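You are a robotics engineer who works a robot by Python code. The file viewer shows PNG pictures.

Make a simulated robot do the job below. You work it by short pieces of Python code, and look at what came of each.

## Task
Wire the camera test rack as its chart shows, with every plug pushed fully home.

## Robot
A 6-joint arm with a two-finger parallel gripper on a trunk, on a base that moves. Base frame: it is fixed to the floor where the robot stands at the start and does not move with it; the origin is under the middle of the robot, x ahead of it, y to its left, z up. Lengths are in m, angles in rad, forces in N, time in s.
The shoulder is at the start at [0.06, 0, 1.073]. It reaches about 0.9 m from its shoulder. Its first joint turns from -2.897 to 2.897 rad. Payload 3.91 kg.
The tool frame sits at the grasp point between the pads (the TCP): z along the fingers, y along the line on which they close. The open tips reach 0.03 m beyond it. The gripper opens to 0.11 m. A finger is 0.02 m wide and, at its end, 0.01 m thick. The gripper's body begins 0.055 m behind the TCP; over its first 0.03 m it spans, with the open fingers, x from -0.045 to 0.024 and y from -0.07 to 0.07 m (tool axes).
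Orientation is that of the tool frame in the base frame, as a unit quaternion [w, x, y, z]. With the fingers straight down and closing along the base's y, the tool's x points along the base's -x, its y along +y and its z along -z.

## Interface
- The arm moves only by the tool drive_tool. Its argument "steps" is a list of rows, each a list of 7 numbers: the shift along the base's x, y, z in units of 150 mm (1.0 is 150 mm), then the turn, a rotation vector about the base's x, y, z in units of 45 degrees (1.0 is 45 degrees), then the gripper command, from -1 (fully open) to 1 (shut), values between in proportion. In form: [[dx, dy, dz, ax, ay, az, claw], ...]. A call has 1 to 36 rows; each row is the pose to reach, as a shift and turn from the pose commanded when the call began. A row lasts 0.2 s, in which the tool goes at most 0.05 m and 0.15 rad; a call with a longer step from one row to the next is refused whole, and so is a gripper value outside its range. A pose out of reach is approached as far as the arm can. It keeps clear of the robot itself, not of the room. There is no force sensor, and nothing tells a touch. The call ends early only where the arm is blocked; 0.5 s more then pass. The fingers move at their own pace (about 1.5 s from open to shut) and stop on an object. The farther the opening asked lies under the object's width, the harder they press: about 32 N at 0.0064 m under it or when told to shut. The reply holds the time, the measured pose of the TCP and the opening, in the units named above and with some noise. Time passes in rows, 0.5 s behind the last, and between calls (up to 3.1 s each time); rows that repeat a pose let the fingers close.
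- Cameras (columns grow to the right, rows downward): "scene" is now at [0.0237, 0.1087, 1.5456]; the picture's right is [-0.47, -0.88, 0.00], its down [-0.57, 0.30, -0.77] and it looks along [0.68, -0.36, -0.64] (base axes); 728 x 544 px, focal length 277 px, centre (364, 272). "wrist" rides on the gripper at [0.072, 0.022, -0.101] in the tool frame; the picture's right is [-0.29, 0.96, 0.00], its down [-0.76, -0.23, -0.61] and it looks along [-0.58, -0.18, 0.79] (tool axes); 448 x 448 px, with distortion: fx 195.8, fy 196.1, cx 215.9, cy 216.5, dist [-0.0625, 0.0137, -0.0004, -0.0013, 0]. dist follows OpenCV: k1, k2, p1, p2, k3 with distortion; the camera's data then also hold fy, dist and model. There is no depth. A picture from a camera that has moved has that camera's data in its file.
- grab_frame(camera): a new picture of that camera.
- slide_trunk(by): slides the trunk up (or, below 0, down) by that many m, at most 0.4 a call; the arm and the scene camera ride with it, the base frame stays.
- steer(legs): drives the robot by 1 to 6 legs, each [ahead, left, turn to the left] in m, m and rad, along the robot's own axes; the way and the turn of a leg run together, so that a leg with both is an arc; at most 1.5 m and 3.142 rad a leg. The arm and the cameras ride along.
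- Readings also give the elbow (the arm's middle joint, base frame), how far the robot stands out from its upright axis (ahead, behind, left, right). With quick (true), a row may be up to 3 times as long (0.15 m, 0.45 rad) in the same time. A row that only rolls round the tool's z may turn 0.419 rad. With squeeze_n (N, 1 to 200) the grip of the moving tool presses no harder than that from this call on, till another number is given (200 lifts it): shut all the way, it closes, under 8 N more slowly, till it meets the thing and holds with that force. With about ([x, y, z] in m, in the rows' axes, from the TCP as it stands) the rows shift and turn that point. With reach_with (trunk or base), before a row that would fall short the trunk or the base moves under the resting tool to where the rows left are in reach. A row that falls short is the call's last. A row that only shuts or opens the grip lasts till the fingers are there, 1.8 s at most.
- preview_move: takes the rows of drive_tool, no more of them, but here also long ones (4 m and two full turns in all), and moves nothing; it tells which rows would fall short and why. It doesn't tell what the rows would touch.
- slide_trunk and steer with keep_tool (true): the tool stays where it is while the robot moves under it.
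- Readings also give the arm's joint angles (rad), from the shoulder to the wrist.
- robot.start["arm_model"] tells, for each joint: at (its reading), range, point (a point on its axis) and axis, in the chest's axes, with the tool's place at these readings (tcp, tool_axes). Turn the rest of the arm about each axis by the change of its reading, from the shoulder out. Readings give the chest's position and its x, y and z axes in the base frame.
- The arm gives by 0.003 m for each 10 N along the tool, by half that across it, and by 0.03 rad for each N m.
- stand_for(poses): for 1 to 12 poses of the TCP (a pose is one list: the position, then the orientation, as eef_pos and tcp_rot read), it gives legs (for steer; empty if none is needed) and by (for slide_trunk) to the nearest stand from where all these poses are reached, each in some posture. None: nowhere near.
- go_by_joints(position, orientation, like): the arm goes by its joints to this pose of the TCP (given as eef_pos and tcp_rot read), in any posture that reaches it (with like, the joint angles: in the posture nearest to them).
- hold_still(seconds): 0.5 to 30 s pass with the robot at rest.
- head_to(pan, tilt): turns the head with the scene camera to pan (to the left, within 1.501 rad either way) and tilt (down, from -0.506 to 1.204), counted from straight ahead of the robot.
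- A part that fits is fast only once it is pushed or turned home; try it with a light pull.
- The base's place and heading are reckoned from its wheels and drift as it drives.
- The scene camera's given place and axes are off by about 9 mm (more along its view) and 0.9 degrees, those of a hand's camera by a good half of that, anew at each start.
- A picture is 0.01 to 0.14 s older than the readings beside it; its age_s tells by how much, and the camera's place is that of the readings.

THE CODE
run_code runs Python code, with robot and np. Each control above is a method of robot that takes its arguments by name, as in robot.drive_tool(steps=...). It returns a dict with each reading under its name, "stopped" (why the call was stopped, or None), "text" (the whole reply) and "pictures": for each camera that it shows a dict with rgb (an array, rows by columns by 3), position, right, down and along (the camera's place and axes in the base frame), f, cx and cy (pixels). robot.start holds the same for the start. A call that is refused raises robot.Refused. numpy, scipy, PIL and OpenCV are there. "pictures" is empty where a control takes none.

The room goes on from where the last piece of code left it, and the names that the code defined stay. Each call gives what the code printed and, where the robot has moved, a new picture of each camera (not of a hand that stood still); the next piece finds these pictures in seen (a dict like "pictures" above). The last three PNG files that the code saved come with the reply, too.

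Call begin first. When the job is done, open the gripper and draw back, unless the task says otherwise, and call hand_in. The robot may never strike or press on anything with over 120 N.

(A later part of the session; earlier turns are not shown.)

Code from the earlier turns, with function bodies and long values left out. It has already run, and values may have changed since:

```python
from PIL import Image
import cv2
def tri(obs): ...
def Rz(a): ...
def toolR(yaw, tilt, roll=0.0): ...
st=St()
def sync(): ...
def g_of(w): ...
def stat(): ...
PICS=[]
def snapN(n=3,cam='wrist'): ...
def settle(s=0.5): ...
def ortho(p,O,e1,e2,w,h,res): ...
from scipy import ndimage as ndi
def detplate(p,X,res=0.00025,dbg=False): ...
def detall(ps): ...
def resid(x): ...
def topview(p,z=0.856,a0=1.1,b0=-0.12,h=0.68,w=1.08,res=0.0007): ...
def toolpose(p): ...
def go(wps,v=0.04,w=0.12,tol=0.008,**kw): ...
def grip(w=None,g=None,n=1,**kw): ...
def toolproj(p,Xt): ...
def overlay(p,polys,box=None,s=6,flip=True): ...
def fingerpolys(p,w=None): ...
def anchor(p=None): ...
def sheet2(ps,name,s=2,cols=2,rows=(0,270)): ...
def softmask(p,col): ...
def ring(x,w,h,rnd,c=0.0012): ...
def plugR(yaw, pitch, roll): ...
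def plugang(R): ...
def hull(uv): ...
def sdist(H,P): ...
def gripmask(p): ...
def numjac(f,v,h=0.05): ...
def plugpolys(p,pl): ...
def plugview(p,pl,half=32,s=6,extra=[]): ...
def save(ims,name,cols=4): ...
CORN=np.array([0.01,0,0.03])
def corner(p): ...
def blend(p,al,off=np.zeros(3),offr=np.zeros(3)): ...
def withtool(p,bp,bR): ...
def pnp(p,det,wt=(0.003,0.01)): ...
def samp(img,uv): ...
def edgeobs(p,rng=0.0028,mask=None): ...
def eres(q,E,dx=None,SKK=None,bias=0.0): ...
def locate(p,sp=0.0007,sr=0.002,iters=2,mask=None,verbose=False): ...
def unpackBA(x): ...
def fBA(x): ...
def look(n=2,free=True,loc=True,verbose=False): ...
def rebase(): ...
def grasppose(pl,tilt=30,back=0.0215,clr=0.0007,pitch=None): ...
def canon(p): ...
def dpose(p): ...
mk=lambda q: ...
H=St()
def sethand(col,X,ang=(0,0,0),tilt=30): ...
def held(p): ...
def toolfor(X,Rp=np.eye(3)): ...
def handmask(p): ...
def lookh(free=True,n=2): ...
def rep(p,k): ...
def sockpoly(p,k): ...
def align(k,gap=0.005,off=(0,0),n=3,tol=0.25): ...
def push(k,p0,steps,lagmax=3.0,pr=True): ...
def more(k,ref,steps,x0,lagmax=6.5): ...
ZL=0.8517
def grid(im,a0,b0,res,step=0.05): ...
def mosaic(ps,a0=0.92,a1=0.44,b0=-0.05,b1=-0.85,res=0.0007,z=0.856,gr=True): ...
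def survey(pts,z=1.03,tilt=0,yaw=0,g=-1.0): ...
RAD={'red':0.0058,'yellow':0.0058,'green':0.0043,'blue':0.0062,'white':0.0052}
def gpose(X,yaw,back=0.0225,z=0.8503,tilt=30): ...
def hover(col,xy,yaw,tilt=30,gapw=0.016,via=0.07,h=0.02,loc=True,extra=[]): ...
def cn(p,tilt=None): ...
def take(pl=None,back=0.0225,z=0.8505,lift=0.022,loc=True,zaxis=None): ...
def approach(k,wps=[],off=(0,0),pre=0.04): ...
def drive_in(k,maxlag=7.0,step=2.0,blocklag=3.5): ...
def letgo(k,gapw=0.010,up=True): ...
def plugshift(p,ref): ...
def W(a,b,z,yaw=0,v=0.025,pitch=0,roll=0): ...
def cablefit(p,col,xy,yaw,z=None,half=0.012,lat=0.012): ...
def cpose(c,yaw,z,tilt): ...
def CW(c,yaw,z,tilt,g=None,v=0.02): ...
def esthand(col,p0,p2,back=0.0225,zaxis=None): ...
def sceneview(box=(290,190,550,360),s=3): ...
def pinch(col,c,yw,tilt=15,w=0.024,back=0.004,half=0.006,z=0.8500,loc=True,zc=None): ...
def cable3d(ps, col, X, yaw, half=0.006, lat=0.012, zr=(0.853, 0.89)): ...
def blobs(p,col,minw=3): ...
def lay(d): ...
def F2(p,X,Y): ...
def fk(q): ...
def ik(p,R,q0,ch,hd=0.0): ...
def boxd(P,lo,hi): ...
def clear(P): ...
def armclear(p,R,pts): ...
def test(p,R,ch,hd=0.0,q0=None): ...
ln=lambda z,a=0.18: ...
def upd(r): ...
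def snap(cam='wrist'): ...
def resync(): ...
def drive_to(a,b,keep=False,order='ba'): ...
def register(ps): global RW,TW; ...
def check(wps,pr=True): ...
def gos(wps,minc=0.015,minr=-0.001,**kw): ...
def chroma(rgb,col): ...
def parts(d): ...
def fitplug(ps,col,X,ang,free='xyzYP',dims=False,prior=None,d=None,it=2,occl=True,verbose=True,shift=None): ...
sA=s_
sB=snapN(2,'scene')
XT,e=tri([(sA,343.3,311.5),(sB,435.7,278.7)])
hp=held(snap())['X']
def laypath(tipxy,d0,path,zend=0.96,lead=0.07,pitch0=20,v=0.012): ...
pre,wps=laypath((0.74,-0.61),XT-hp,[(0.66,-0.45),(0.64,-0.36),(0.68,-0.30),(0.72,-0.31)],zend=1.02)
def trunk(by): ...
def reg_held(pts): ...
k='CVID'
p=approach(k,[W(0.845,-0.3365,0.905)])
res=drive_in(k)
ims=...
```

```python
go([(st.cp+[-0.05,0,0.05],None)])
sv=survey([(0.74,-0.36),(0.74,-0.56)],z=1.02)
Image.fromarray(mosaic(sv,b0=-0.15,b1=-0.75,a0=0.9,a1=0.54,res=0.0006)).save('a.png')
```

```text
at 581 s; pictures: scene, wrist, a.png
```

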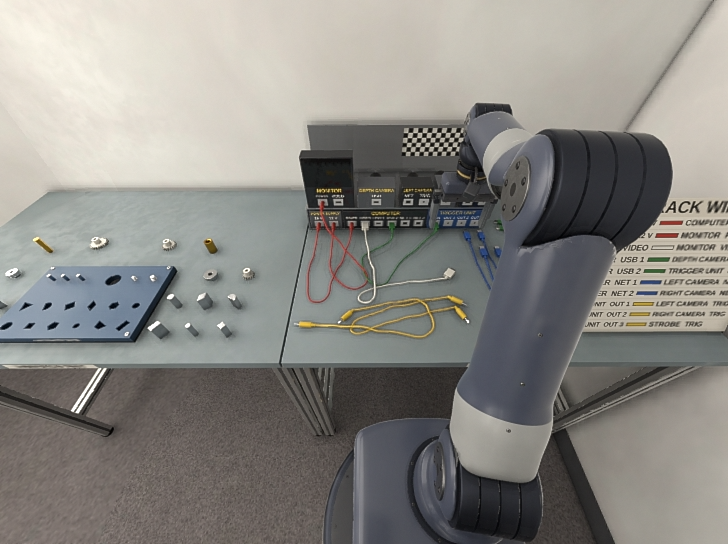

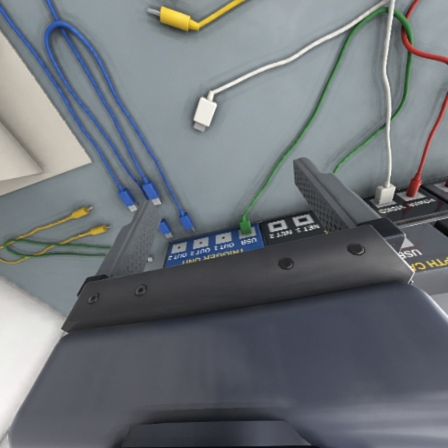

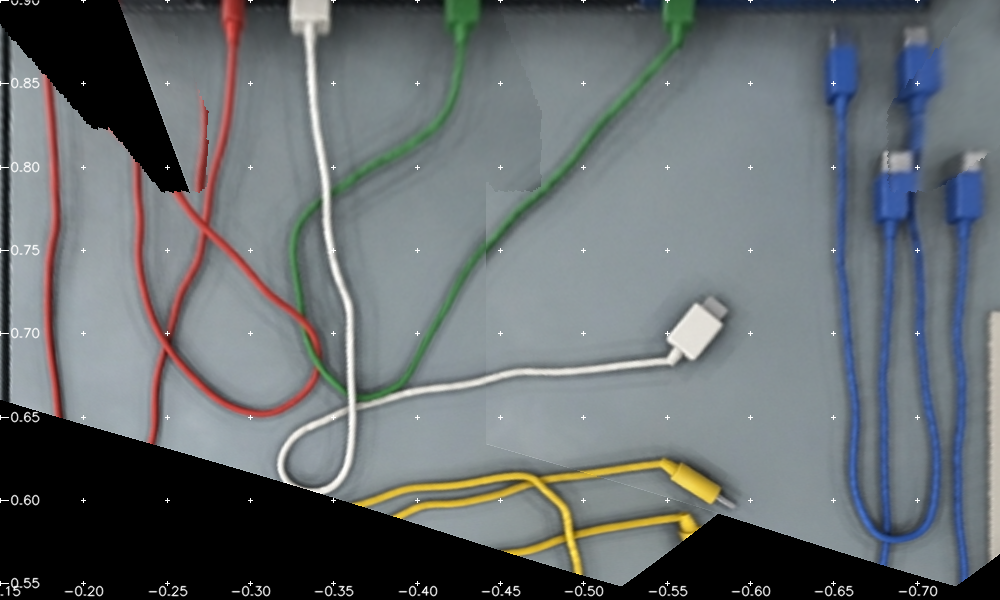

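```python
p1,pl=hover('white',(0.711,-0.576),-40,extra=[sv[1]])
ims=[plugview(p1,pl,28,7)]
assert abs(H.pl2['ang'][1])<6 and abs(H.pl2['ang'][2])<12
ims+=take(z=0.8500,back=0.0215)
k='MVID';p=approach(k,[W(0.71,-0.55,0.96,-25),W(0.73,-0.40,1.01,0),W(0.78,-0.27,1.00,5),W(0.82,-0.2575,0.97,0)])
ims.append(plugview(p,held(p),28,7,sockpoly(p,k)))
save(ims,'a.png',5)
```

```text
white X [ 710.4  -575.32  857.5 ] ang [-40.6   0.    0. ] {} rms 0.141 views 1 sh []
white X [ 709.98 -574.5   857.48] ang [-40.7  -4.1  -2.3] {} rms 0.105 views 2 sh [-0.3 -0.1 -0.1  0.5]
white X [22.41 -0.85  6.34] ang [-1.1  0.   0. ] {} rms 0.148 views 1 sh []
corner z 0.8509 shift [-1.02  1.4 ] in hand x,z 22.4 5.9 open 0.0199
align [-14.9   -0.28  -0.86] [ 0.31 -0.06 -0.19] n 299
align [-14.97  -0.35  -0.01] [ 0.31 -0.08 -0.21] n 298
align [-14.13  -0.32   1.01] [ 0.31 -0.11 -0.22] n 300
shift since pick [-0.52  1.13]
at 594 s; pictures: scene, wrist, a.png
```

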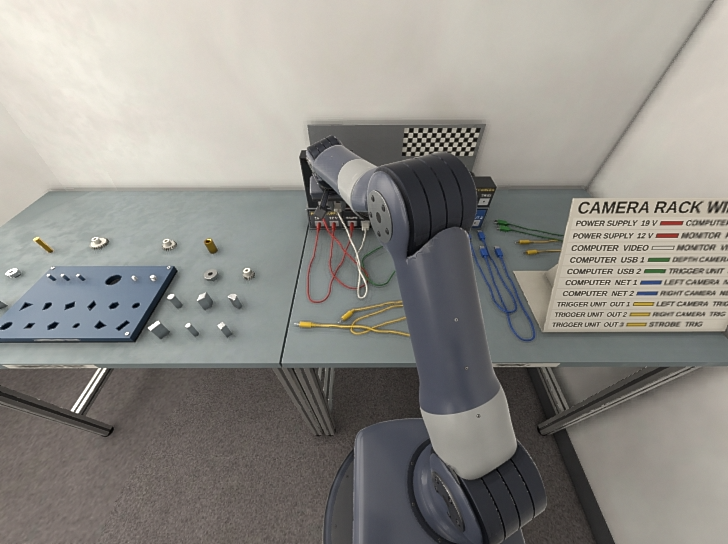

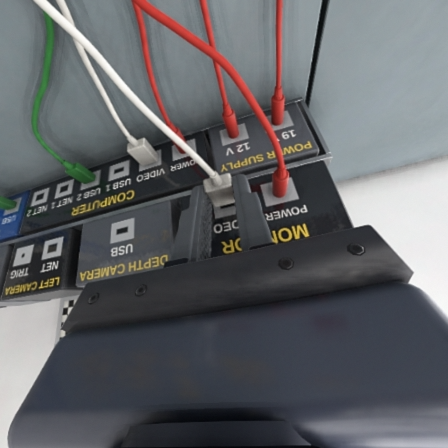

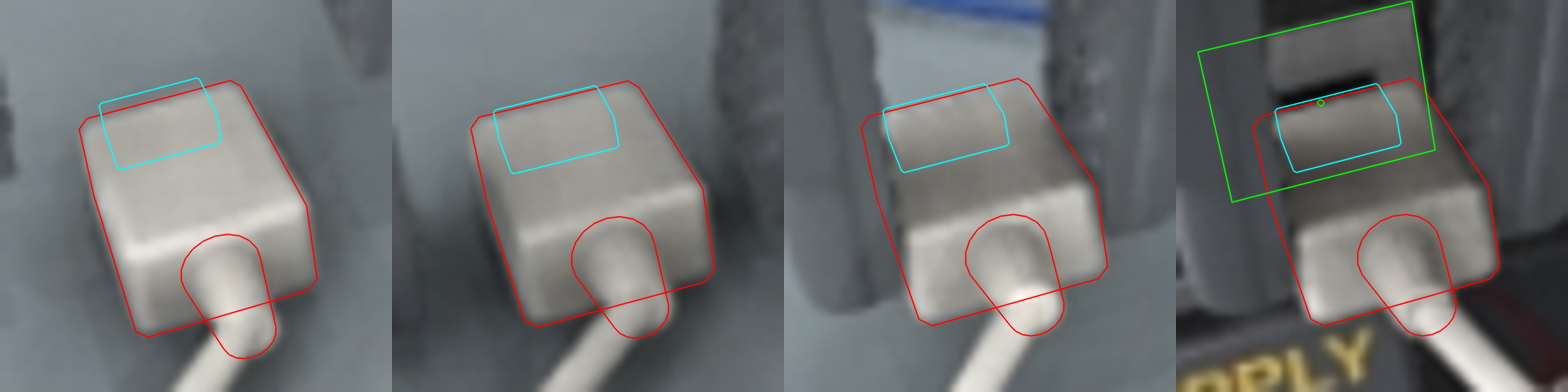

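```python
go([(st.cp+[0,0.0002,-0.0006],None)]);H.P0=lookh();print(rep(H.P0,k))
res=drive_in(k)
if res=='stop': save(letgo(k),'a.png')
```

```text
(array([-14.1988,   0.4228,   0.6872]), array([ 0.2907, -0.0977, -0.196 ]))
stop -10.5>(-10.2 0.7 0.2|-0.4 -0.4) -8.5>(-8.8 -0.2 0.1|-0.3 -0.5) -6.5>(-7.6 -0.3 0.2|-0.1 -0.3) -4.5>(-6.7 -0.2 0.1|-0.1 -0.3) -2.5>(-5.8 -0.2 0.1|0.0 -0.1) -0.5>(-4.9 -0.1 0.1|0.3 0.0) 0.7>(-1.9 -0.1 0.1|-0.0 -0.3) 2.7>(-1.0 -0.1 0.1|0.0 -0.2) 3.9>(-1.0 -0.1 0.1|-0.0 -0.2) 5.1>(-1.0 -0.1 0.1|0.0 -0.2)
eased [-1.02 -0.14  0.2 ] light pull [-1.03 -0.14  0.22]
shoulder gap from above 0.24
at 603 s; pictures: scene, wrist, a.png
```

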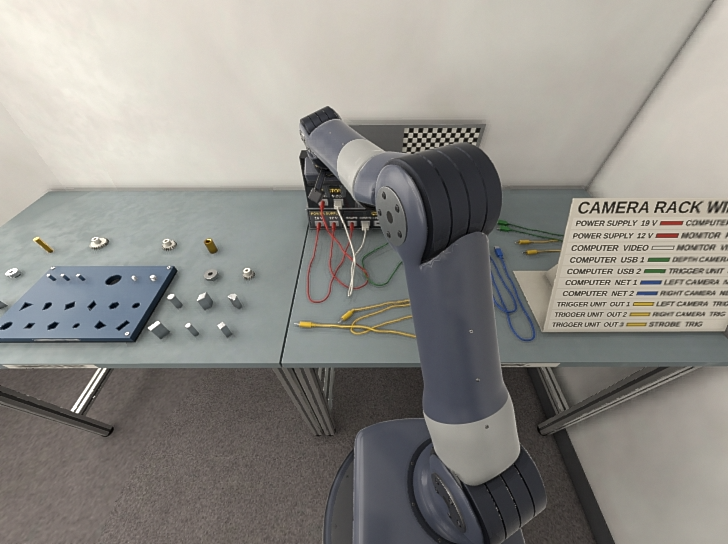

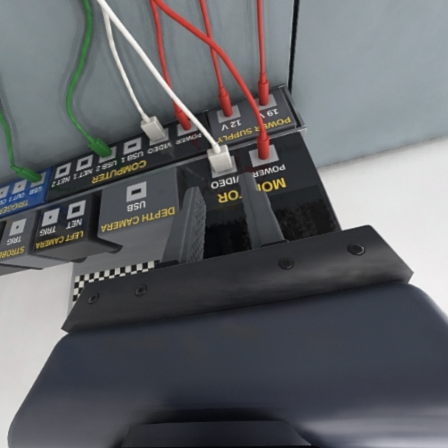

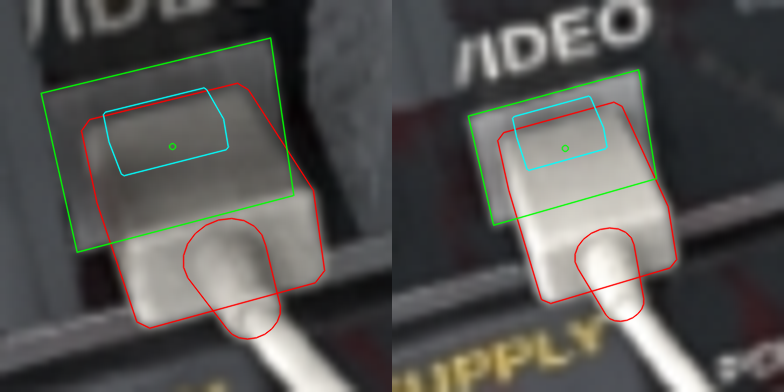

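```python
def to_right():
    go([((0.66,-0.42,1.08),toolR(0,20),g_of(0.08))])
    upd(robot.slide_trunk(by=1.1475-st.chest[2]));assert st.chest[2]>1.14,st.chest;sync()
    go([((0.62,-0.44,1.25),toolR(0,20))])
    drive_to(0.30,-0.782)
    gos([((0.78,-0.62,1.22),toolR(10,25)),((0.79,-0.58,1.06),toolR(10,30))]);g1=look(loc=False)
    gos([((0.80,-0.58,1.03),toolR(-10,30))]);g2=look(loc=False)
    register([g1,g2]);rebase()
go([(st.cp+[-0.05,0,0.04],None)]);to_right()
gos([((0.80,-0.62,1.22),toolR(10,20)),((0.88,-0.80,1.20),toolR(50,15)),((0.90,-0.81,1.0),toolR(60,10))]);w1=look(3)
gos([((0.90,-0.82,0.94),toolR(85,20))]);w2=look(3)
Ga=fitplug([w1,w2],'green',(0.898,-0.772,ZL+.0049),(78,0,0),free='xyY')
Gb=fitplug([w1,w2],'green',(0.929,-0.772,ZL+.0049),(72,0,0),free='xyY')
save([plugview(w2,Ga,40,6,plugpolys(w2,Gb))],'a.png')
```

```text
stopped None chest [ 0.2965 -0.7829  1.1457] hd -0.0005
check {'chart': 0.095, 'rack': 0.144, 'wall': 0.306} ik 0.0 q end [-0.51  0.49  0.    1.79 -0.44  0.39  0.71] q6 min 0.39
check {'chart': 0.097, 'rack': 0.114, 'wall': 0.303} ik 0.0 q end [-0.57  0.61  0.    1.72 -0.74  0.53  1.34] q6 min 0.43
loc n 298 med 0.07 d [-0.21 -0.7  -0.14] [-0.01  0.09  0.04] bias 0.13
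  d [-0.2 -0.7 -0.1] [-0.01  0.09  0.04]
loc n 324 med 0.07 d [ 0.8  -1.3  -1.29] [ 0.14 -0.07  0.08] bias 0.14
  d [ 0.8 -1.3 -1.3] [ 0.14 -0.07  0.08]
chest [ 0.2969 -0.7845  1.1459] hd 0.0006
check {'chart': 0.101, 'rack': 0.07, 'wall': 0.146} ik 0.0 q end [ 0.11  0.87  0.    1.26  0.2   0.95 -1.26] q6 min 0.57
few edges
check {'chart': 0.093, 'rack': 0.069, 'wall': 0.147} ik 0.0 q end [ 0.19  1.03  0.    1.19  0.41  1.   -1.92] q6 min 0.95
few edges
green X [ 895.68 -769.33  856.6 ] ang [73.8  0.   0. ] {} rms 0.109 views 2 sh [-0.1 -0.1  0.5 -0.2]
green X [ 927.27 -771.99  856.6 ] ang [70.4  0.   0. ] {} rms 0.114 views 2 sh [-0.1 -0.2  0.6 -0.1]
at 623 s; pictures: scene, wrist, a.png
```

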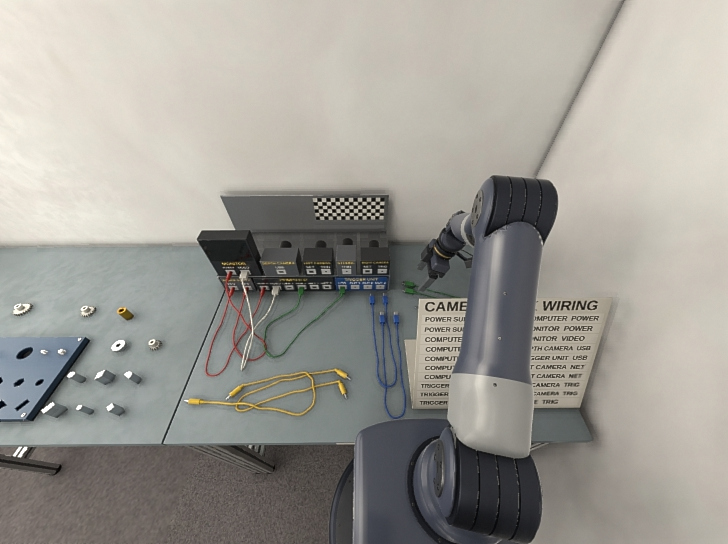

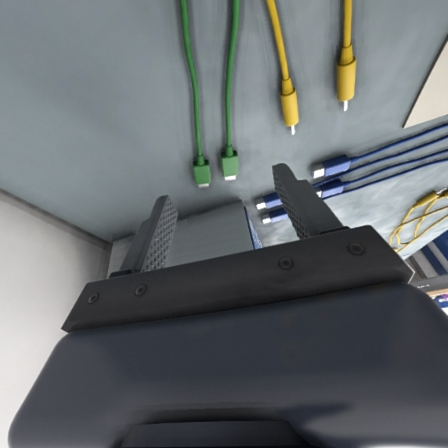

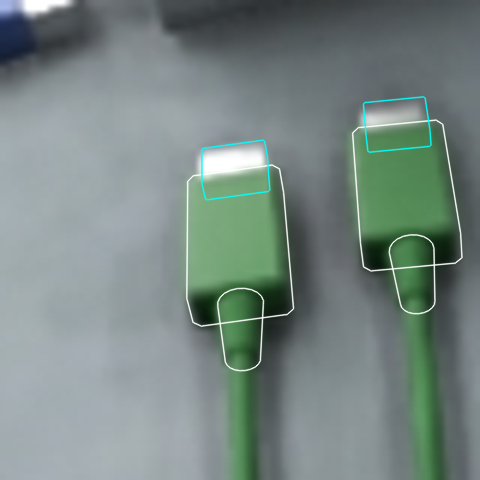

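```python
gp,gR=gpose(Ga['X'],Ga['ang'][0]);print(check([(gp+[0,0,0.05],gR),(gp,gR)]))
p1,pl=hover('green',Ga['X'],Ga['ang'][0],gapw=0.005,via=0.05,loc=False,extra=[w2])
def centre(col,back=0.0215,h=0.011,lat=0.0,loc=False,z=0.8499):
    pl=H.pl;gp,gR=gpose(pl['X'],pl['ang'][0],back,z,H.tilt);go([(gp+[0,0,h],gR)],v=0.006)
    for i in range(3):
        p=look(loc=loc);a=fitplug([cn(p)],col,(back,0,ZL+RAD[col]-z-h-0.001),(0,0,0),free='xyY')
        d=a['X'][1]+lat-0.0003
        if abs(d)<0.0005 or i==2: break
        go([(st.cp+st.cR[:,1]*d*0.8,None)])
    return p,a
p,a=centre('green',lat=0.0005)
print(st.open);save([plugview(cn(p),a,36,7,fingerpolys(cn(p)))],'a.png')
```

```text
check {'chart': 0.05, 'rack': 0.067, 'wall': 0.157} ik 0.0 q end [ 0.22  1.12  0.    1.3   0.74  0.83 -2.05] q6 min 0.83
({'chart': 0.05, 'rack': 0.067, 'wall': 0.157}, np.float64(3.5610855281467826e-10))
green X [ 895.5  -767.35  856.6 ] ang [73.1  0.   0. ] {} rms 0.205 views 1 sh []
green X [ 898.42 -761.06  849.52] ang [73.1 -3.2 -3.6] {} rms 0.156 views 2 sh [ 0.3  0.9  1.2 -1.3]
green X [24.25 -2.66 -5.3 ] ang [-0.1  0.   0. ] {} rms 0.254 views 1 sh []
green X [25.14  0.39 -5.3 ] ang [2. 0. 0.] {} rms 0.257 views 1 sh []
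green X [24.63 -0.11 -5.3 ] ang [1.4 0.  0. ] {} rms 0.236 views 1 sh []
0.0216
at 627 s; pictures: scene, wrist, a.png
```

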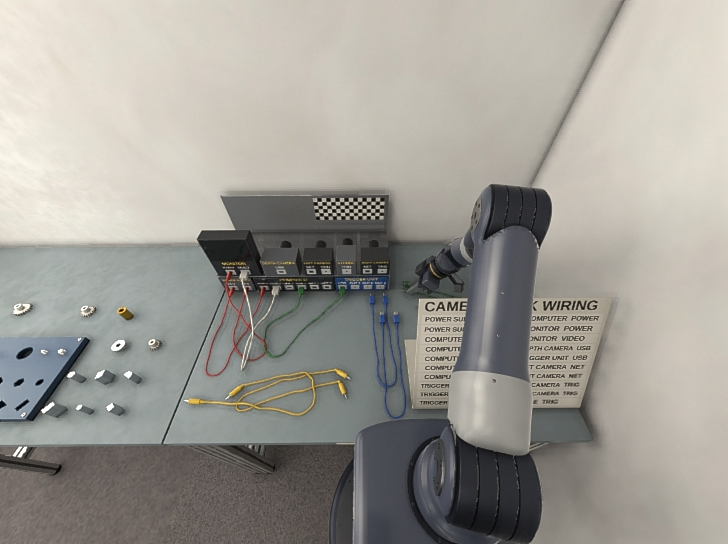

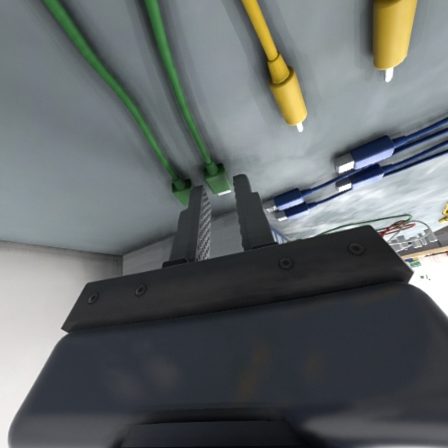

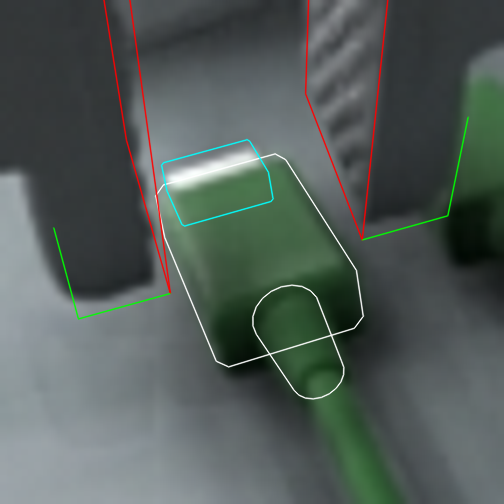

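```python
FLOOR=dict(red=30,green=16,yellow=35,blue=25,white=35)
def softmask(p,col):
    key='m2_'+col
    if key not in p:
        c=chroma(p['rgb'],col)+(2 if col=='green' else 0); mx=ndi.maximum_filter(ndi.gaussian_filter(c,0.6),5)
        p[key]=np.clip(c/np.maximum(mx*0.9,FLOOR[col]),0,1)
    return p[key]
a=fitplug([cn(p)],'green',(0.0215,0,-0.0053),(0,0,0),free='xyY');a2=fitplug([cn(p)],'green',a['X'],a['ang'],free='xyzY')
q=cn(p);q['rgb']=np.repeat((softmask(p,'green')*255).astype(np.uint8)[...,None],3,2)
ims=[plugview(cn(p),a,36,6),plugview(q,a,36,6)]
go([(st.cp+[0,0,-0.005],None)],v=0.003);p=look(loc=False);a=fitplug([cn(p)],'green',(0.0215,0,-0.0003),(0,0,0),free='xyY');print(corner(p),(st.cp+st.cR@CORN))
save(ims+[plugview(cn(p),a,36,6)],'a.png')
```

```text
green X [23.49 -0.23 -5.3 ] ang [1.2 0.  0. ] {} rms 0.118 views 1 sh []
green X [22.46  0.03 -4.55] ang [1.4 0.  0. ] {} rms 0.12 views 1 sh []
green X [17.98  1.24 -0.3 ] ang [1.7 0.  0. ] {} rms 0.142 views 1 sh []
[ 0.89   -0.7886  0.8575] [ 0.8907 -0.7884  0.8559]
at 627 s; pictures: scene, wrist, a.png
```

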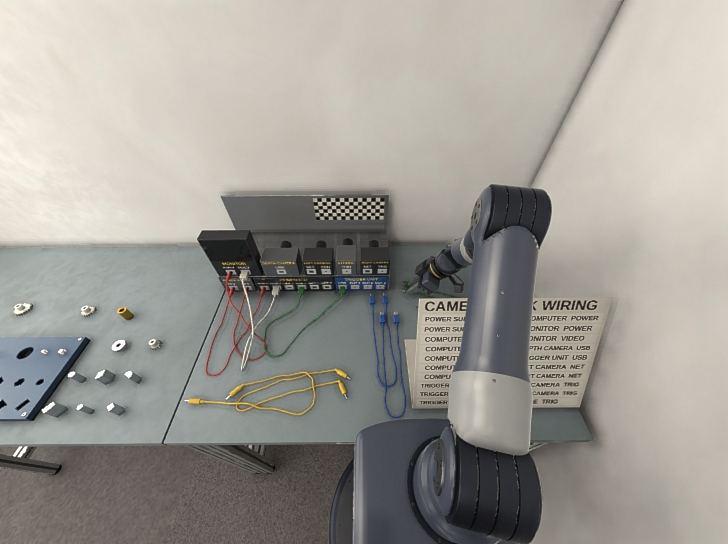

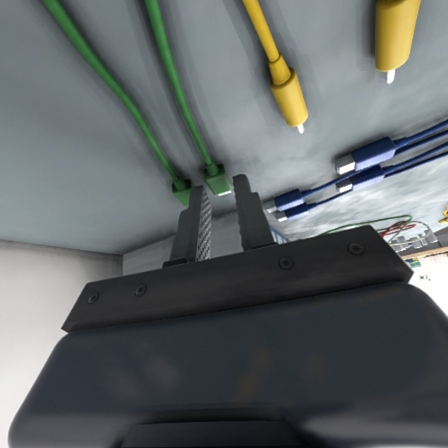

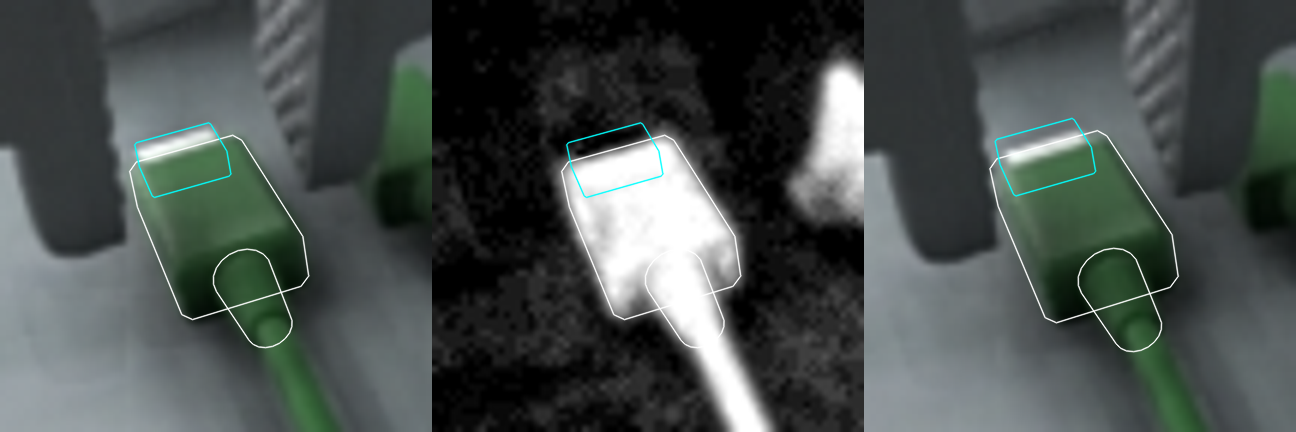

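```python
pb=p;pa_=[x for x in PICS if x['cam']=='wrist'][-2]
def ecc(p,q,box):
    x0,y0,x1,y1=box;a=cv2.cvtColor(p['rgb'],cv2.COLOR_RGB2GRAY).astype(np.float32);b=cv2.cvtColor(q['rgb'],cv2.COLOR_RGB2GRAY).astype(np.float32)
    Wm=np.array([[1,0,x0],[0,1,y0]],np.float32);_,Wm=cv2.findTransformECC(a[y0:y1,x0:x1].copy(),b,Wm,cv2.MOTION_TRANSLATION,(3,100,1e-6),None,3);return Wm[:,2]-[x0,y0]
print('yellow moved',ecc(pa_,pb,(265,70,320,140)),'own plug',ecc(pa_,pb,(200,150,230,190)),'neighbour',ecc(pa_,pb,(160,165,188,205)))
print(corner(pa_),corner(PICS[pb['id']]),pa_['q'],pb['q'],pb['age_s'])
go([(st.cp+[0,0,0.012],None)],v=0.004);p=look(3,loc=False)
za=ZL+0.0049-corner(p)[2]
a=fitplug([cn(p)],'green',(0.0215,0,za),(0,0,0),free='xyY');b=fitplug([cn(p)],'green',(0.028,-0.031,za),(-3,0,0),free='xyY')
save([overlay(cn(p),plugpolys(cn(p),a)+plugpolys(cn(p),b)+fingerpolys(cn(p)),(150,130,270,220),9)],'a.png')
```

```text
yellow moved [1.0417 1.4081] own plug [0.2943 0.4652] neighbour [0.1928 0.3394]
[ 0.8901 -0.7889  0.8605] [ 0.8906 -0.7883  0.8592] [ 0.213  1.101  0.     1.302  0.735  0.846 -2.016] [ 0.215  1.105  0.     1.302  0.742  0.841 -2.026] 0.028
green X [ 22.17  -0.41 -10.41] ang [1.5 0.  0. ] {} rms 0.125 views 1 sh []
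green X [ 30.34 -31.2  -10.41] ang [-2.6  0.   0. ] {} rms 0.146 views 1 sh []
at 628 s; pictures: scene, wrist, a.png
```

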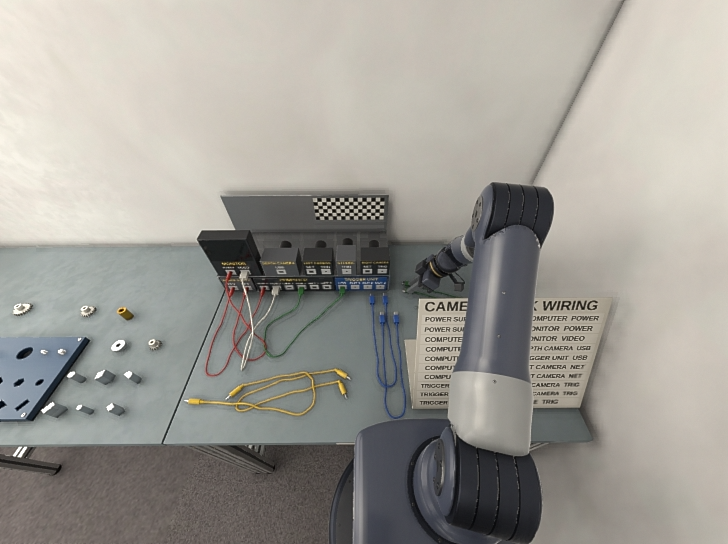

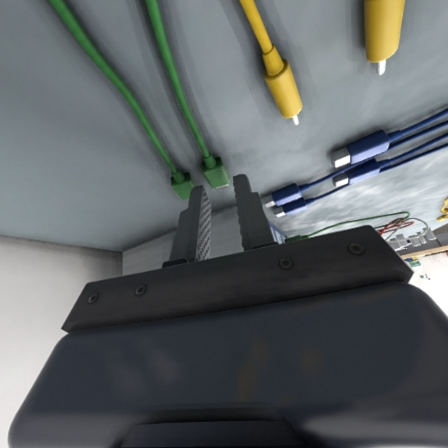

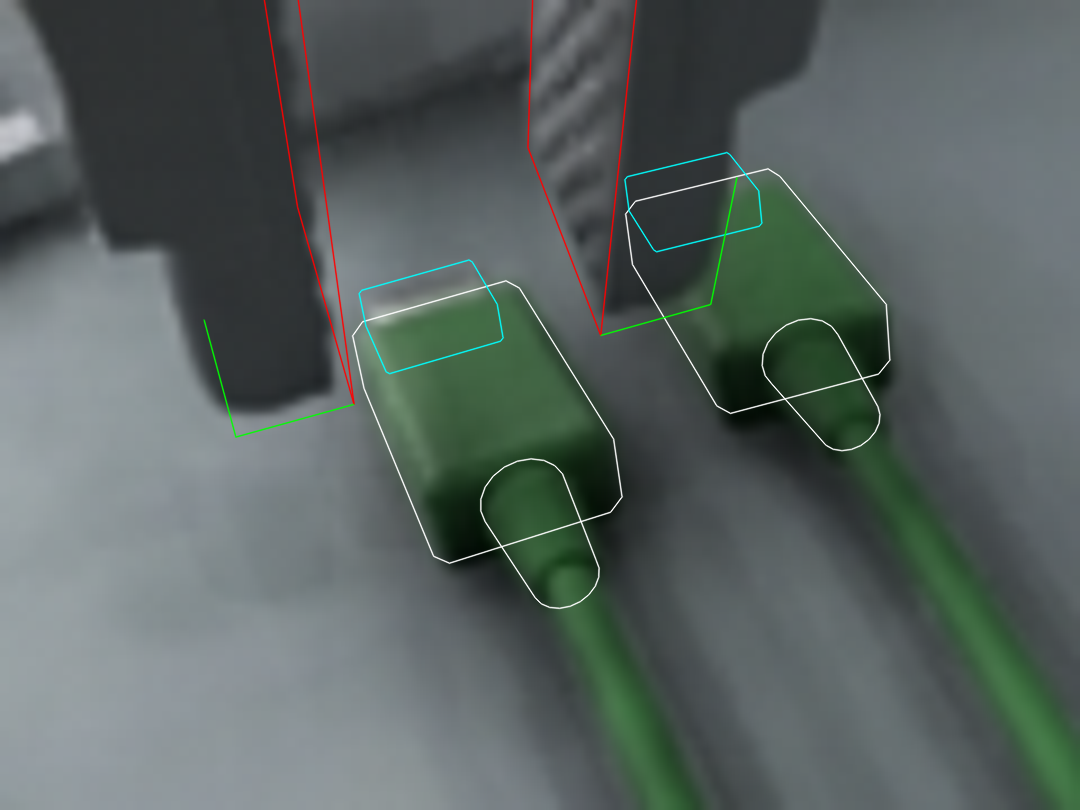

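```python
go([(st.cp+st.cR[:,1]*0.0014,None)]);base=st.cp.copy();cz0=(st.cp+st.cR@CORN)[2];prevp=look(loc=False)
for z in (0.863,0.8605,0.858,0.8555):
    zc=(st.cp+st.cR@CORN)[2];go([(base+[0,0,z-cz0],None)],v=0.003);p=look(loc=False)
    m=ecc(prevp,p,(200,150,230,190));print(z,'own plug px per mm',(m/((zc-z)*1e3)).round(2),corner(p));prevp=p
    if m[1]/((zc-z)*1e3)<0.5: print('blocked');break
```

```text
0.863 own plug px per mm [0.25 1.2 ] [ 0.8879 -0.7889  0.8624]
0.8605 own plug px per mm [0.08 0.46] [ 0.8877 -0.789   0.8597]
blocked
at 630 s; pictures: scene, wrist
```

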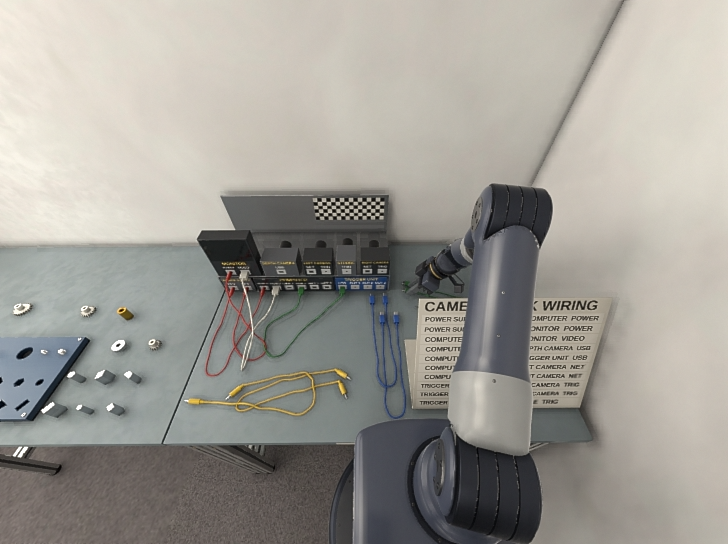

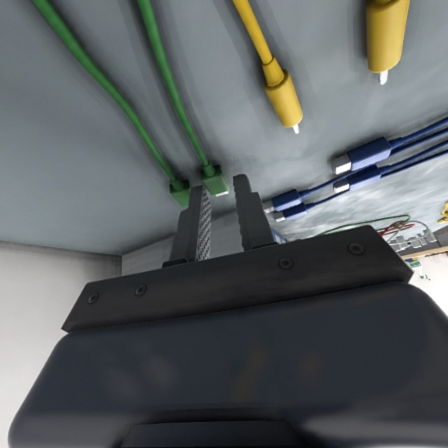

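```python
go([(st.cp+[0,0,0.015],None)],v=0.006)
yw=Ga['ang'][0];u=Rz(np.radians(yw))[:,0];n=Rz(np.radians(yw))[:,1]
c=Ga['X']-u*0.056
check([CW(c,yw,0.875,20),CW(c-u*0.04+n*0.008,yw,0.85,20)])
go([CW(c,yw,0.875,20,g_of(0.016))]);grip(0.016);p=look(loc=False);c,yw2=cablefit(p,'green',c,yw,half=0.008,lat=0.008);c=c-u*0.003
go([CW(c,yw,0.857,20,v=0.008),CW(c,yw,0.8499,20,v=0.004)]);grip(g=1.0);settle();print(st.open)
c2=c-u*0.04+n*0.006
go([CW(c,yw,0.853,20,v=0.004),CW(c2,yw,0.853,20,v=0.006)]);grip(0.016);go([(st.cp+[0,0,0.04],None)],v=0.012)
gos([((0.885,-0.83,0.94),toolR(80,20),g_of(0.06))]);w2=look(3,loc=False)
Image.fromarray(mosaic([w2],b0=-0.72,b1=-0.96,a0=0.98,a1=0.78,res=0.0003)).save('a.png')
```

```text
check {'chart': 0.048, 'rack': 0.074, 'wall': 0.168} ik 0.0 q end [ 0.29  1.07  0.    1.34  0.5   0.79 -1.94] q6 min 0.79
cable off -0.3 dyaw -0.8 min 24.0
0.0026
check {'chart': 0.078, 'rack': 0.089, 'wall': 0.165} ik 0.0 q end [ 0.22  1.    0.    1.26  0.44  0.94 -1.88] q6 min 0.9
at 639 s; pictures: scene, wrist, a.png
```

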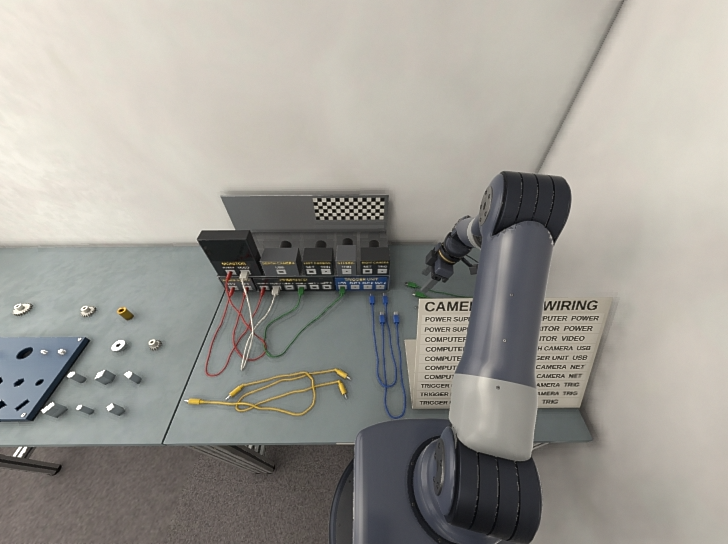

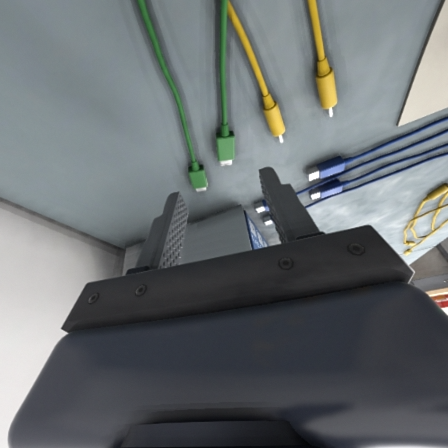

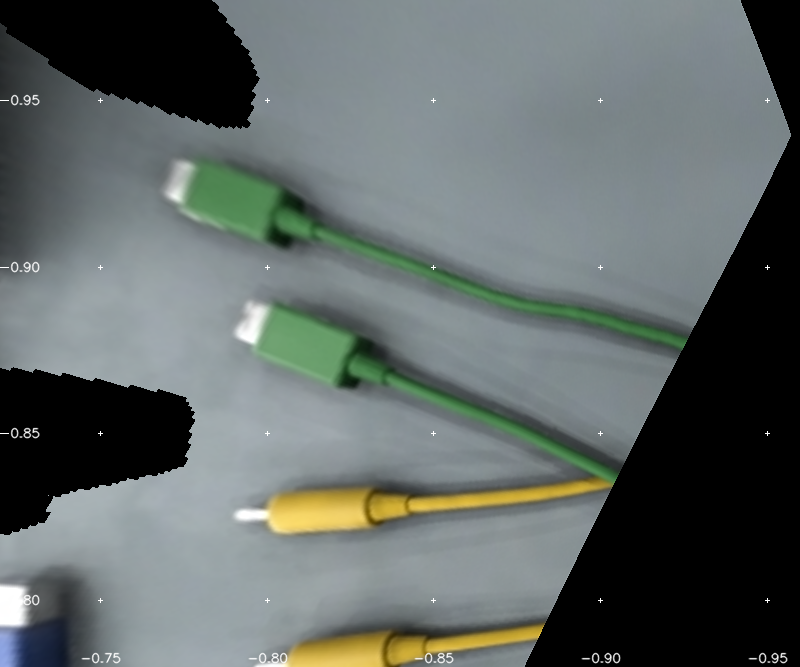

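```python
Ga=fitplug([w2],'green',(0.882,-0.802,ZL+.0049),(70,0,0),free='xyY')
gp,gR=gpose(Ga['X'],Ga['ang'][0]);assert check([(gp+[0,0,0.05],gR),(gp,gR)])[0]['chart']>0.02
p1,pl=hover('green',Ga['X'],Ga['ang'][0],gapw=0.012,via=0.04,loc=False,extra=[w2])
ims=[plugview(p1,pl,28,7)]+take(z=0.8497,back=0.0215,loc=False)
save(ims,'a.png')
```

```text
green X [ 880.77 -802.07  856.6 ] ang [68.  0.  0.] {} rms 0.126 views 1 sh []
check {'chart': 0.038, 'rack': 0.094, 'wall': 0.174} ik 0.0 q end [ 0.28  1.09  0.    1.38  0.78  0.78 -2.07] q6 min 0.78
green X [ 881.54 -801.28  856.6 ] ang [67.8  0.   0. ] {} rms 0.14 views 1 sh []
green X [ 882.1  -800.53  855.14] ang [67.8 -1.3 -0.2] {} rms 0.132 views 2 sh [ 0.2  0.4  0.7 -0.6]
green X [23.16 -0.65  6.17] ang [-0.3  0.   0. ] {} rms 0.164 views 1 sh []
corner z 0.8495 shift [0.48 4.24] in hand x,z 23.2 5.8 open 0.0158
at 644 s; pictures: scene, wrist, a.png
```

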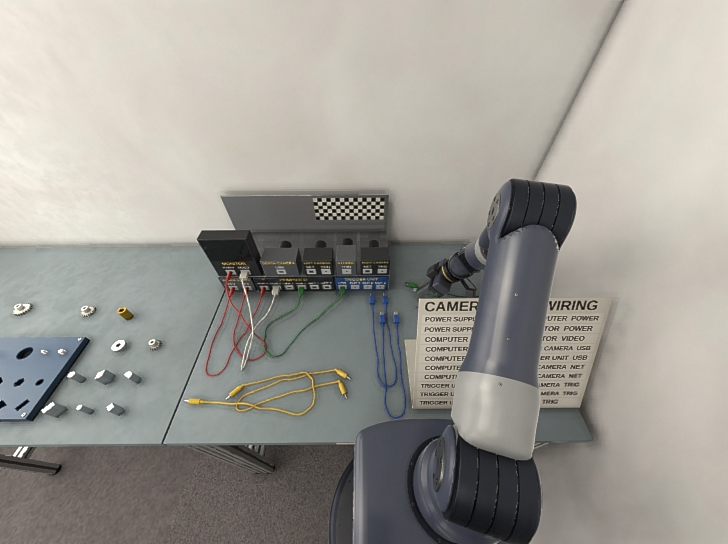

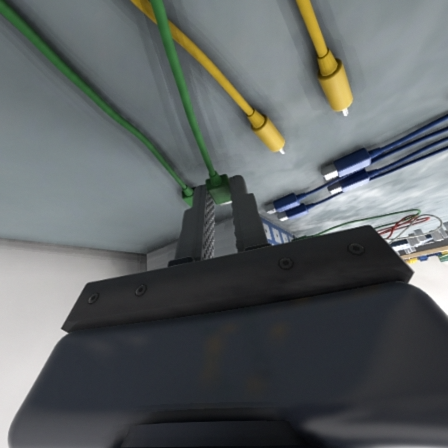

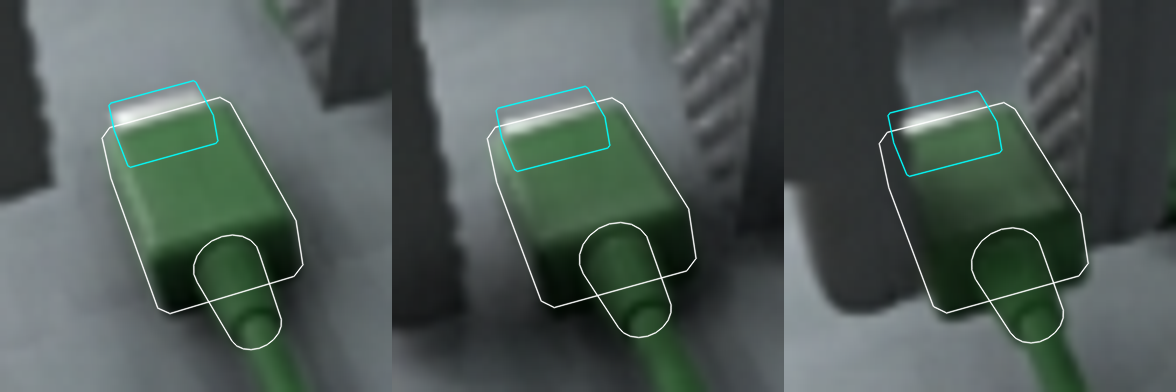

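```python
gos([W(0.89,-0.83,0.98,60,0.012),W(0.92,-0.87,1.12,40,0.015),W(0.95,-0.87,1.28,15,0.015,10)],w=0.08)
gos([W(0.97,-0.85,1.40,0,0.01,20),W(0.97,-0.84,1.49,0,0.008,20)]);settle(2.0);s2=sceneview((340,200,500,340))
gos([W(0.84,-0.82,1.49,0,0.008,20),W(0.84,-0.57,1.49,0,0.01,20)]);settle(2.0);sA=snapN(2,'scene')
drive_to(0.18,-0.49,keep=True,order='ab');settle(2.0);sB=snapN(2,'scene');stat()
save([s2,overlay(sA,[],(310,260,380,330),6),overlay(sB,[],(400,240,470,310),6)],'b.png')
```

```text
check {'chart': 0.052, 'rack': 0.101, 'wall': 0.162} ik 0.0 q end [ 0.29  0.41  0.    1.18  0.42  0.98 -0.68] q6 min 0.82
check {'chart': 0.215, 'rack': 0.333, 'wall': 0.192} ik 0.0 q end [ 0.13  0.41  0.    0.63  0.11  1.23 -0.12] q6 min 0.93
check {'chart': 0.215, 'rack': 0.461, 'wall': 0.212} ik 0.0 q end [-0.63  0.22  0.    0.88 -0.49  1.31  0.58] q6 min 1.16
stopped None chest [ 0.1809 -0.49    1.1451] hd 0.0027
p [ 0.8048 -0.5706  1.5028] err mm [ 0.2148 -0.9652  1.4424] rot err deg [ 0.05  0.06 -0.17] open 0.0154 q [ 0.202  0.379  0.     0.682  0.171  1.22  -0.185] t 682.8
at 683 s; pictures: scene, wrist, b.png
```

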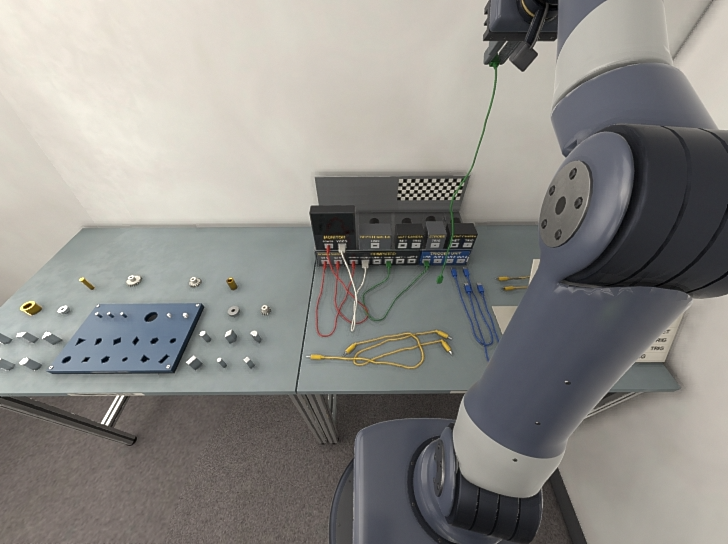

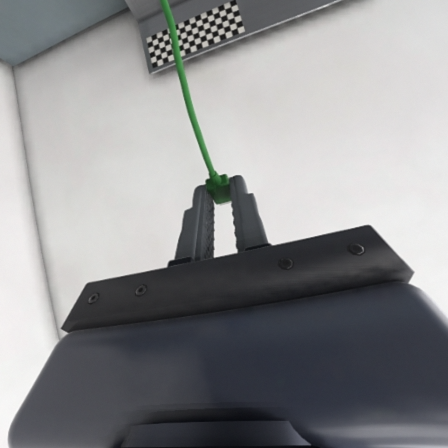

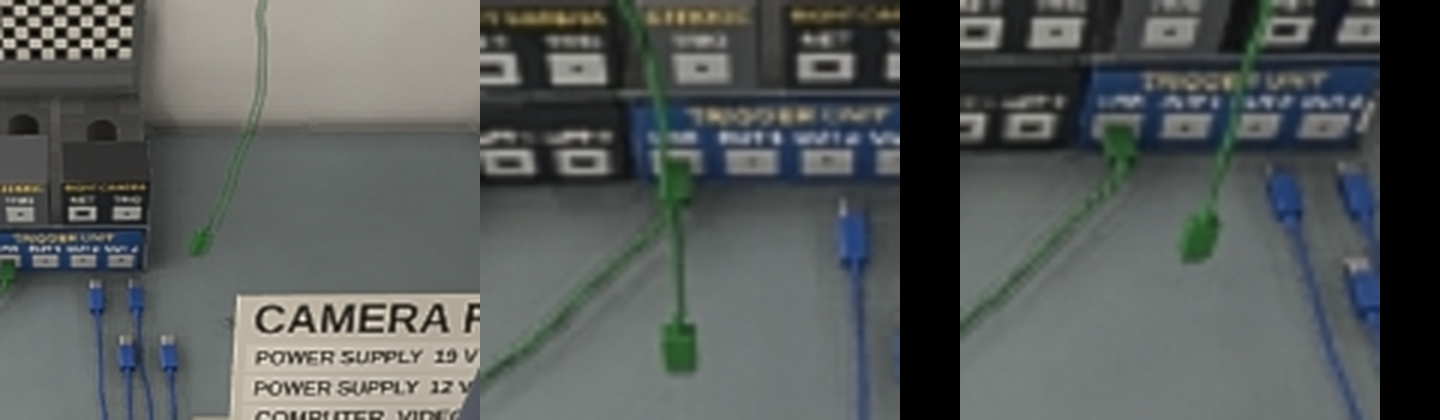

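```python
XT,e=tri([(sA,342.7,317.5),(sB,439.2,279)]);hp=held(snap())['X'];print(XT,e,hp,XT-hp)
pre,wps=laypath((0.795,-0.59),XT-hp,[(0.68,-0.575),(0.63,-0.50),(0.64,-0.42),(0.72,-0.385)],zend=1.02)
mn,e=check(pre+wps);assert e<0.01
go(pre);settle(2.0);go(wps)
trunk(0.973-st.chest[2])
reg_held([W(0.80,-0.38,0.97),W(0.82,-0.385,0.94)])
p=look();save([plugview(p,held(p),28,7),sceneview((290,200,550,370))],'a.png')
```

```text
[ 0.7434 -0.5692  0.9492] [np.float64(0.009578772115093585), np.float64(0.009578772115093693)] [ 0.8411 -0.569   1.4879] [-0.0977 -0.0002 -0.5387]
check {'chart': 0.223, 'rack': 0.095, 'wall': 0.282} ik 0.0 q end [-0.23  0.68  0.    1.53 -0.28  0.43  0.45] q6 min 0.43
trunk [ 0.18   -0.4884  0.9756] None
loc n 272 med 0.06 d [-1.78  1.34 -0.17] [-0.02  0.   -0.29] bias 0.13
  d [-1.8  1.3 -0.2] [-0.02  0.   -0.29]
loc n 296 med 0.07 d [-1.3   0.9   0.13] [-0.04  0.   -0.23] bias 0.14
  d [-1.3  0.9  0.1] [-0.04  0.   -0.23]
chest [ 0.178  -0.4846  0.9756] hd -0.0018
at 706 s; pictures: scene, wrist, a.png
```

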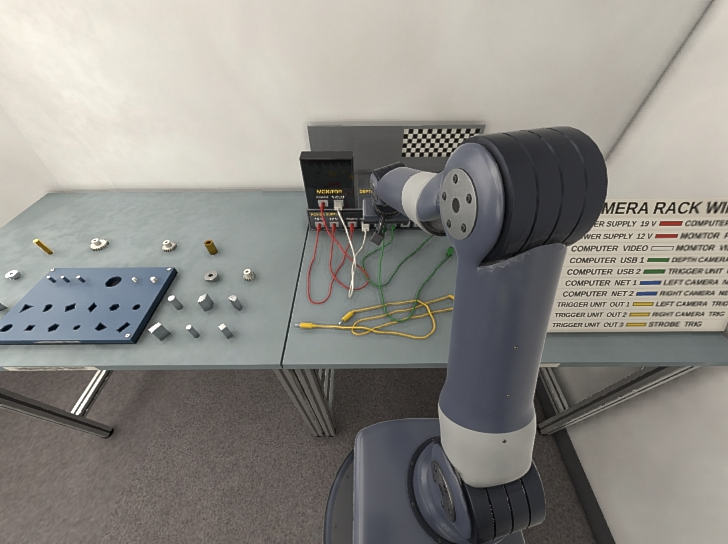

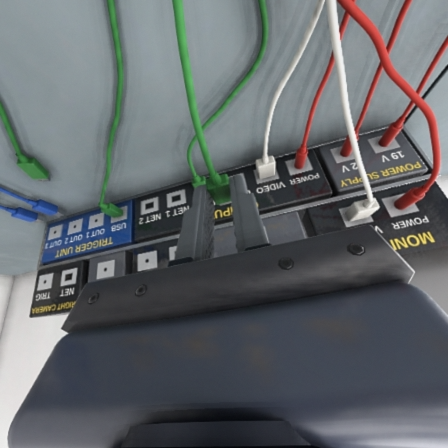

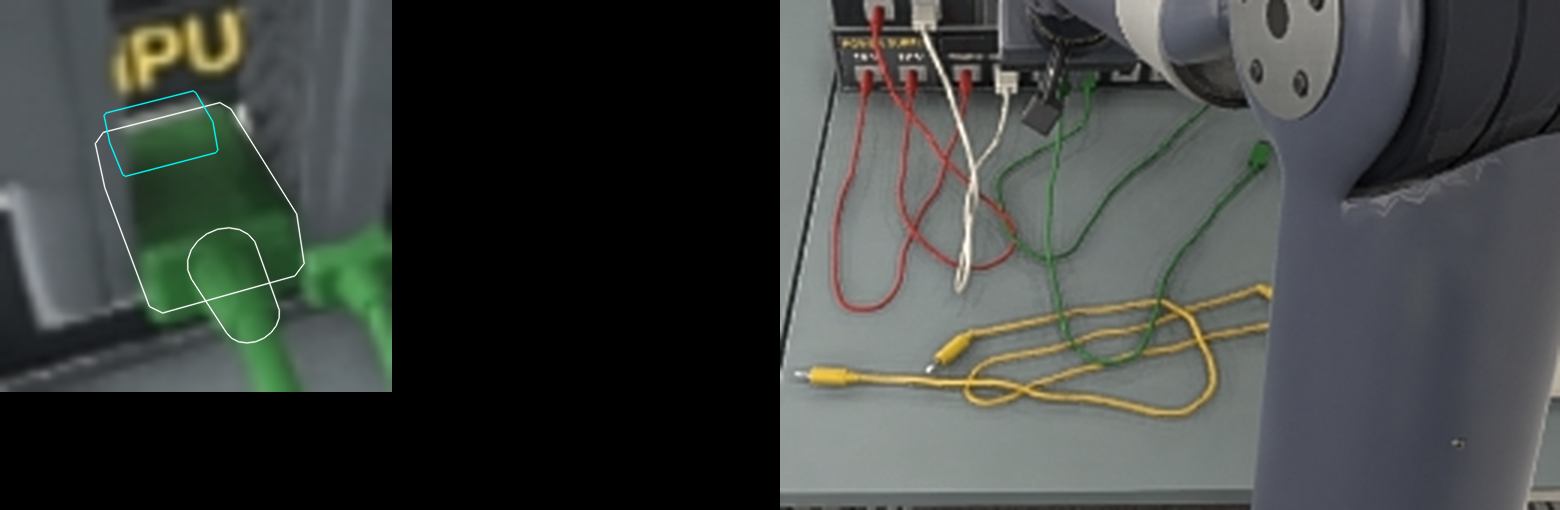

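```python
sethand('green',(0.0221,0.0003,0.0053));H.ref=p
k='CU1';p=approach(k,[W(0.85,-0.3785,0.91)],pre=0.03)
ims=[plugview(p,held(p),28,7,sockpoly(p,k))]
res=drive_in(k)
if res=='stop': ims+=letgo(k)
else: ims.append(plugview(H.pl_,held(H.pl_),28,7,sockpoly(H.pl_,k)))
save(ims,'a.png',5)
```

```text
align [-14.46   1.33   1.33] [ 0.08 -0.07 -0.02] n 271
align [-14.52  -0.67   0.04] [ 0.07 -0.07 -0.01] n 270
align [-14.57  -0.73  -0.09] [ 0.07 -0.09 -0.02] n 268
shift since pick [0.22 0.41]
SHORT/STOPPED 0.00817584151113048 0.01579343476550539 None t: 714.2
eef_pos: [0.9296, -0.1386, 0.9036]
tcp_rot: [0.249, -0.13, 0.959, 0.033]
opening: 0.0154
joint angles: [-0.204, 0.819, 0.0, 1.169, -0.159, 0.663, 0.302]
elbow: [0.5729, -0.301, 1.2492]
joints allow a turn about the tool's z of: [2.618, -3.316]
trunk travel left (down, up): [-0.415, 0.175]
robot x, y, heading: [0.2946, -0.4249, 0.268]
stands out: [0.712, 0.296, 0.296, 0.296]
chest position: [0.296, -0.4271, 0.9755]
chest axes: [[0.9646, 0.2639, 0.0001], [-0.2639, 0.9646, -0.0007], [-0.0003, 0.0007, 1.0]]
head pan, tilt: [-0.002, 0.85]
Traceback (most recent call last):
  File "code96", line 5, in <module>
    res=drive_in(k)
  File "code34", line 29, in drive_in
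    go([(c0+[(x-e0[0])/1e3,0,0],None)],v=0.003)
    ~~^^^^^^^^^^^^^^^^^^^^^^^^^^^^^^^^^^^^^^^^^
  File "code16", line 13, in go
    print('SHORT/STOPPED',e,er,r['stopped'],r['text']); sync(); raise RuntimeError('move short')
                                                                ^^^^^^^^^^^^^^^^^^^^^^^^^^^^^^^^
RuntimeError: move short
at 714 s; pictures: scene, wrist
```

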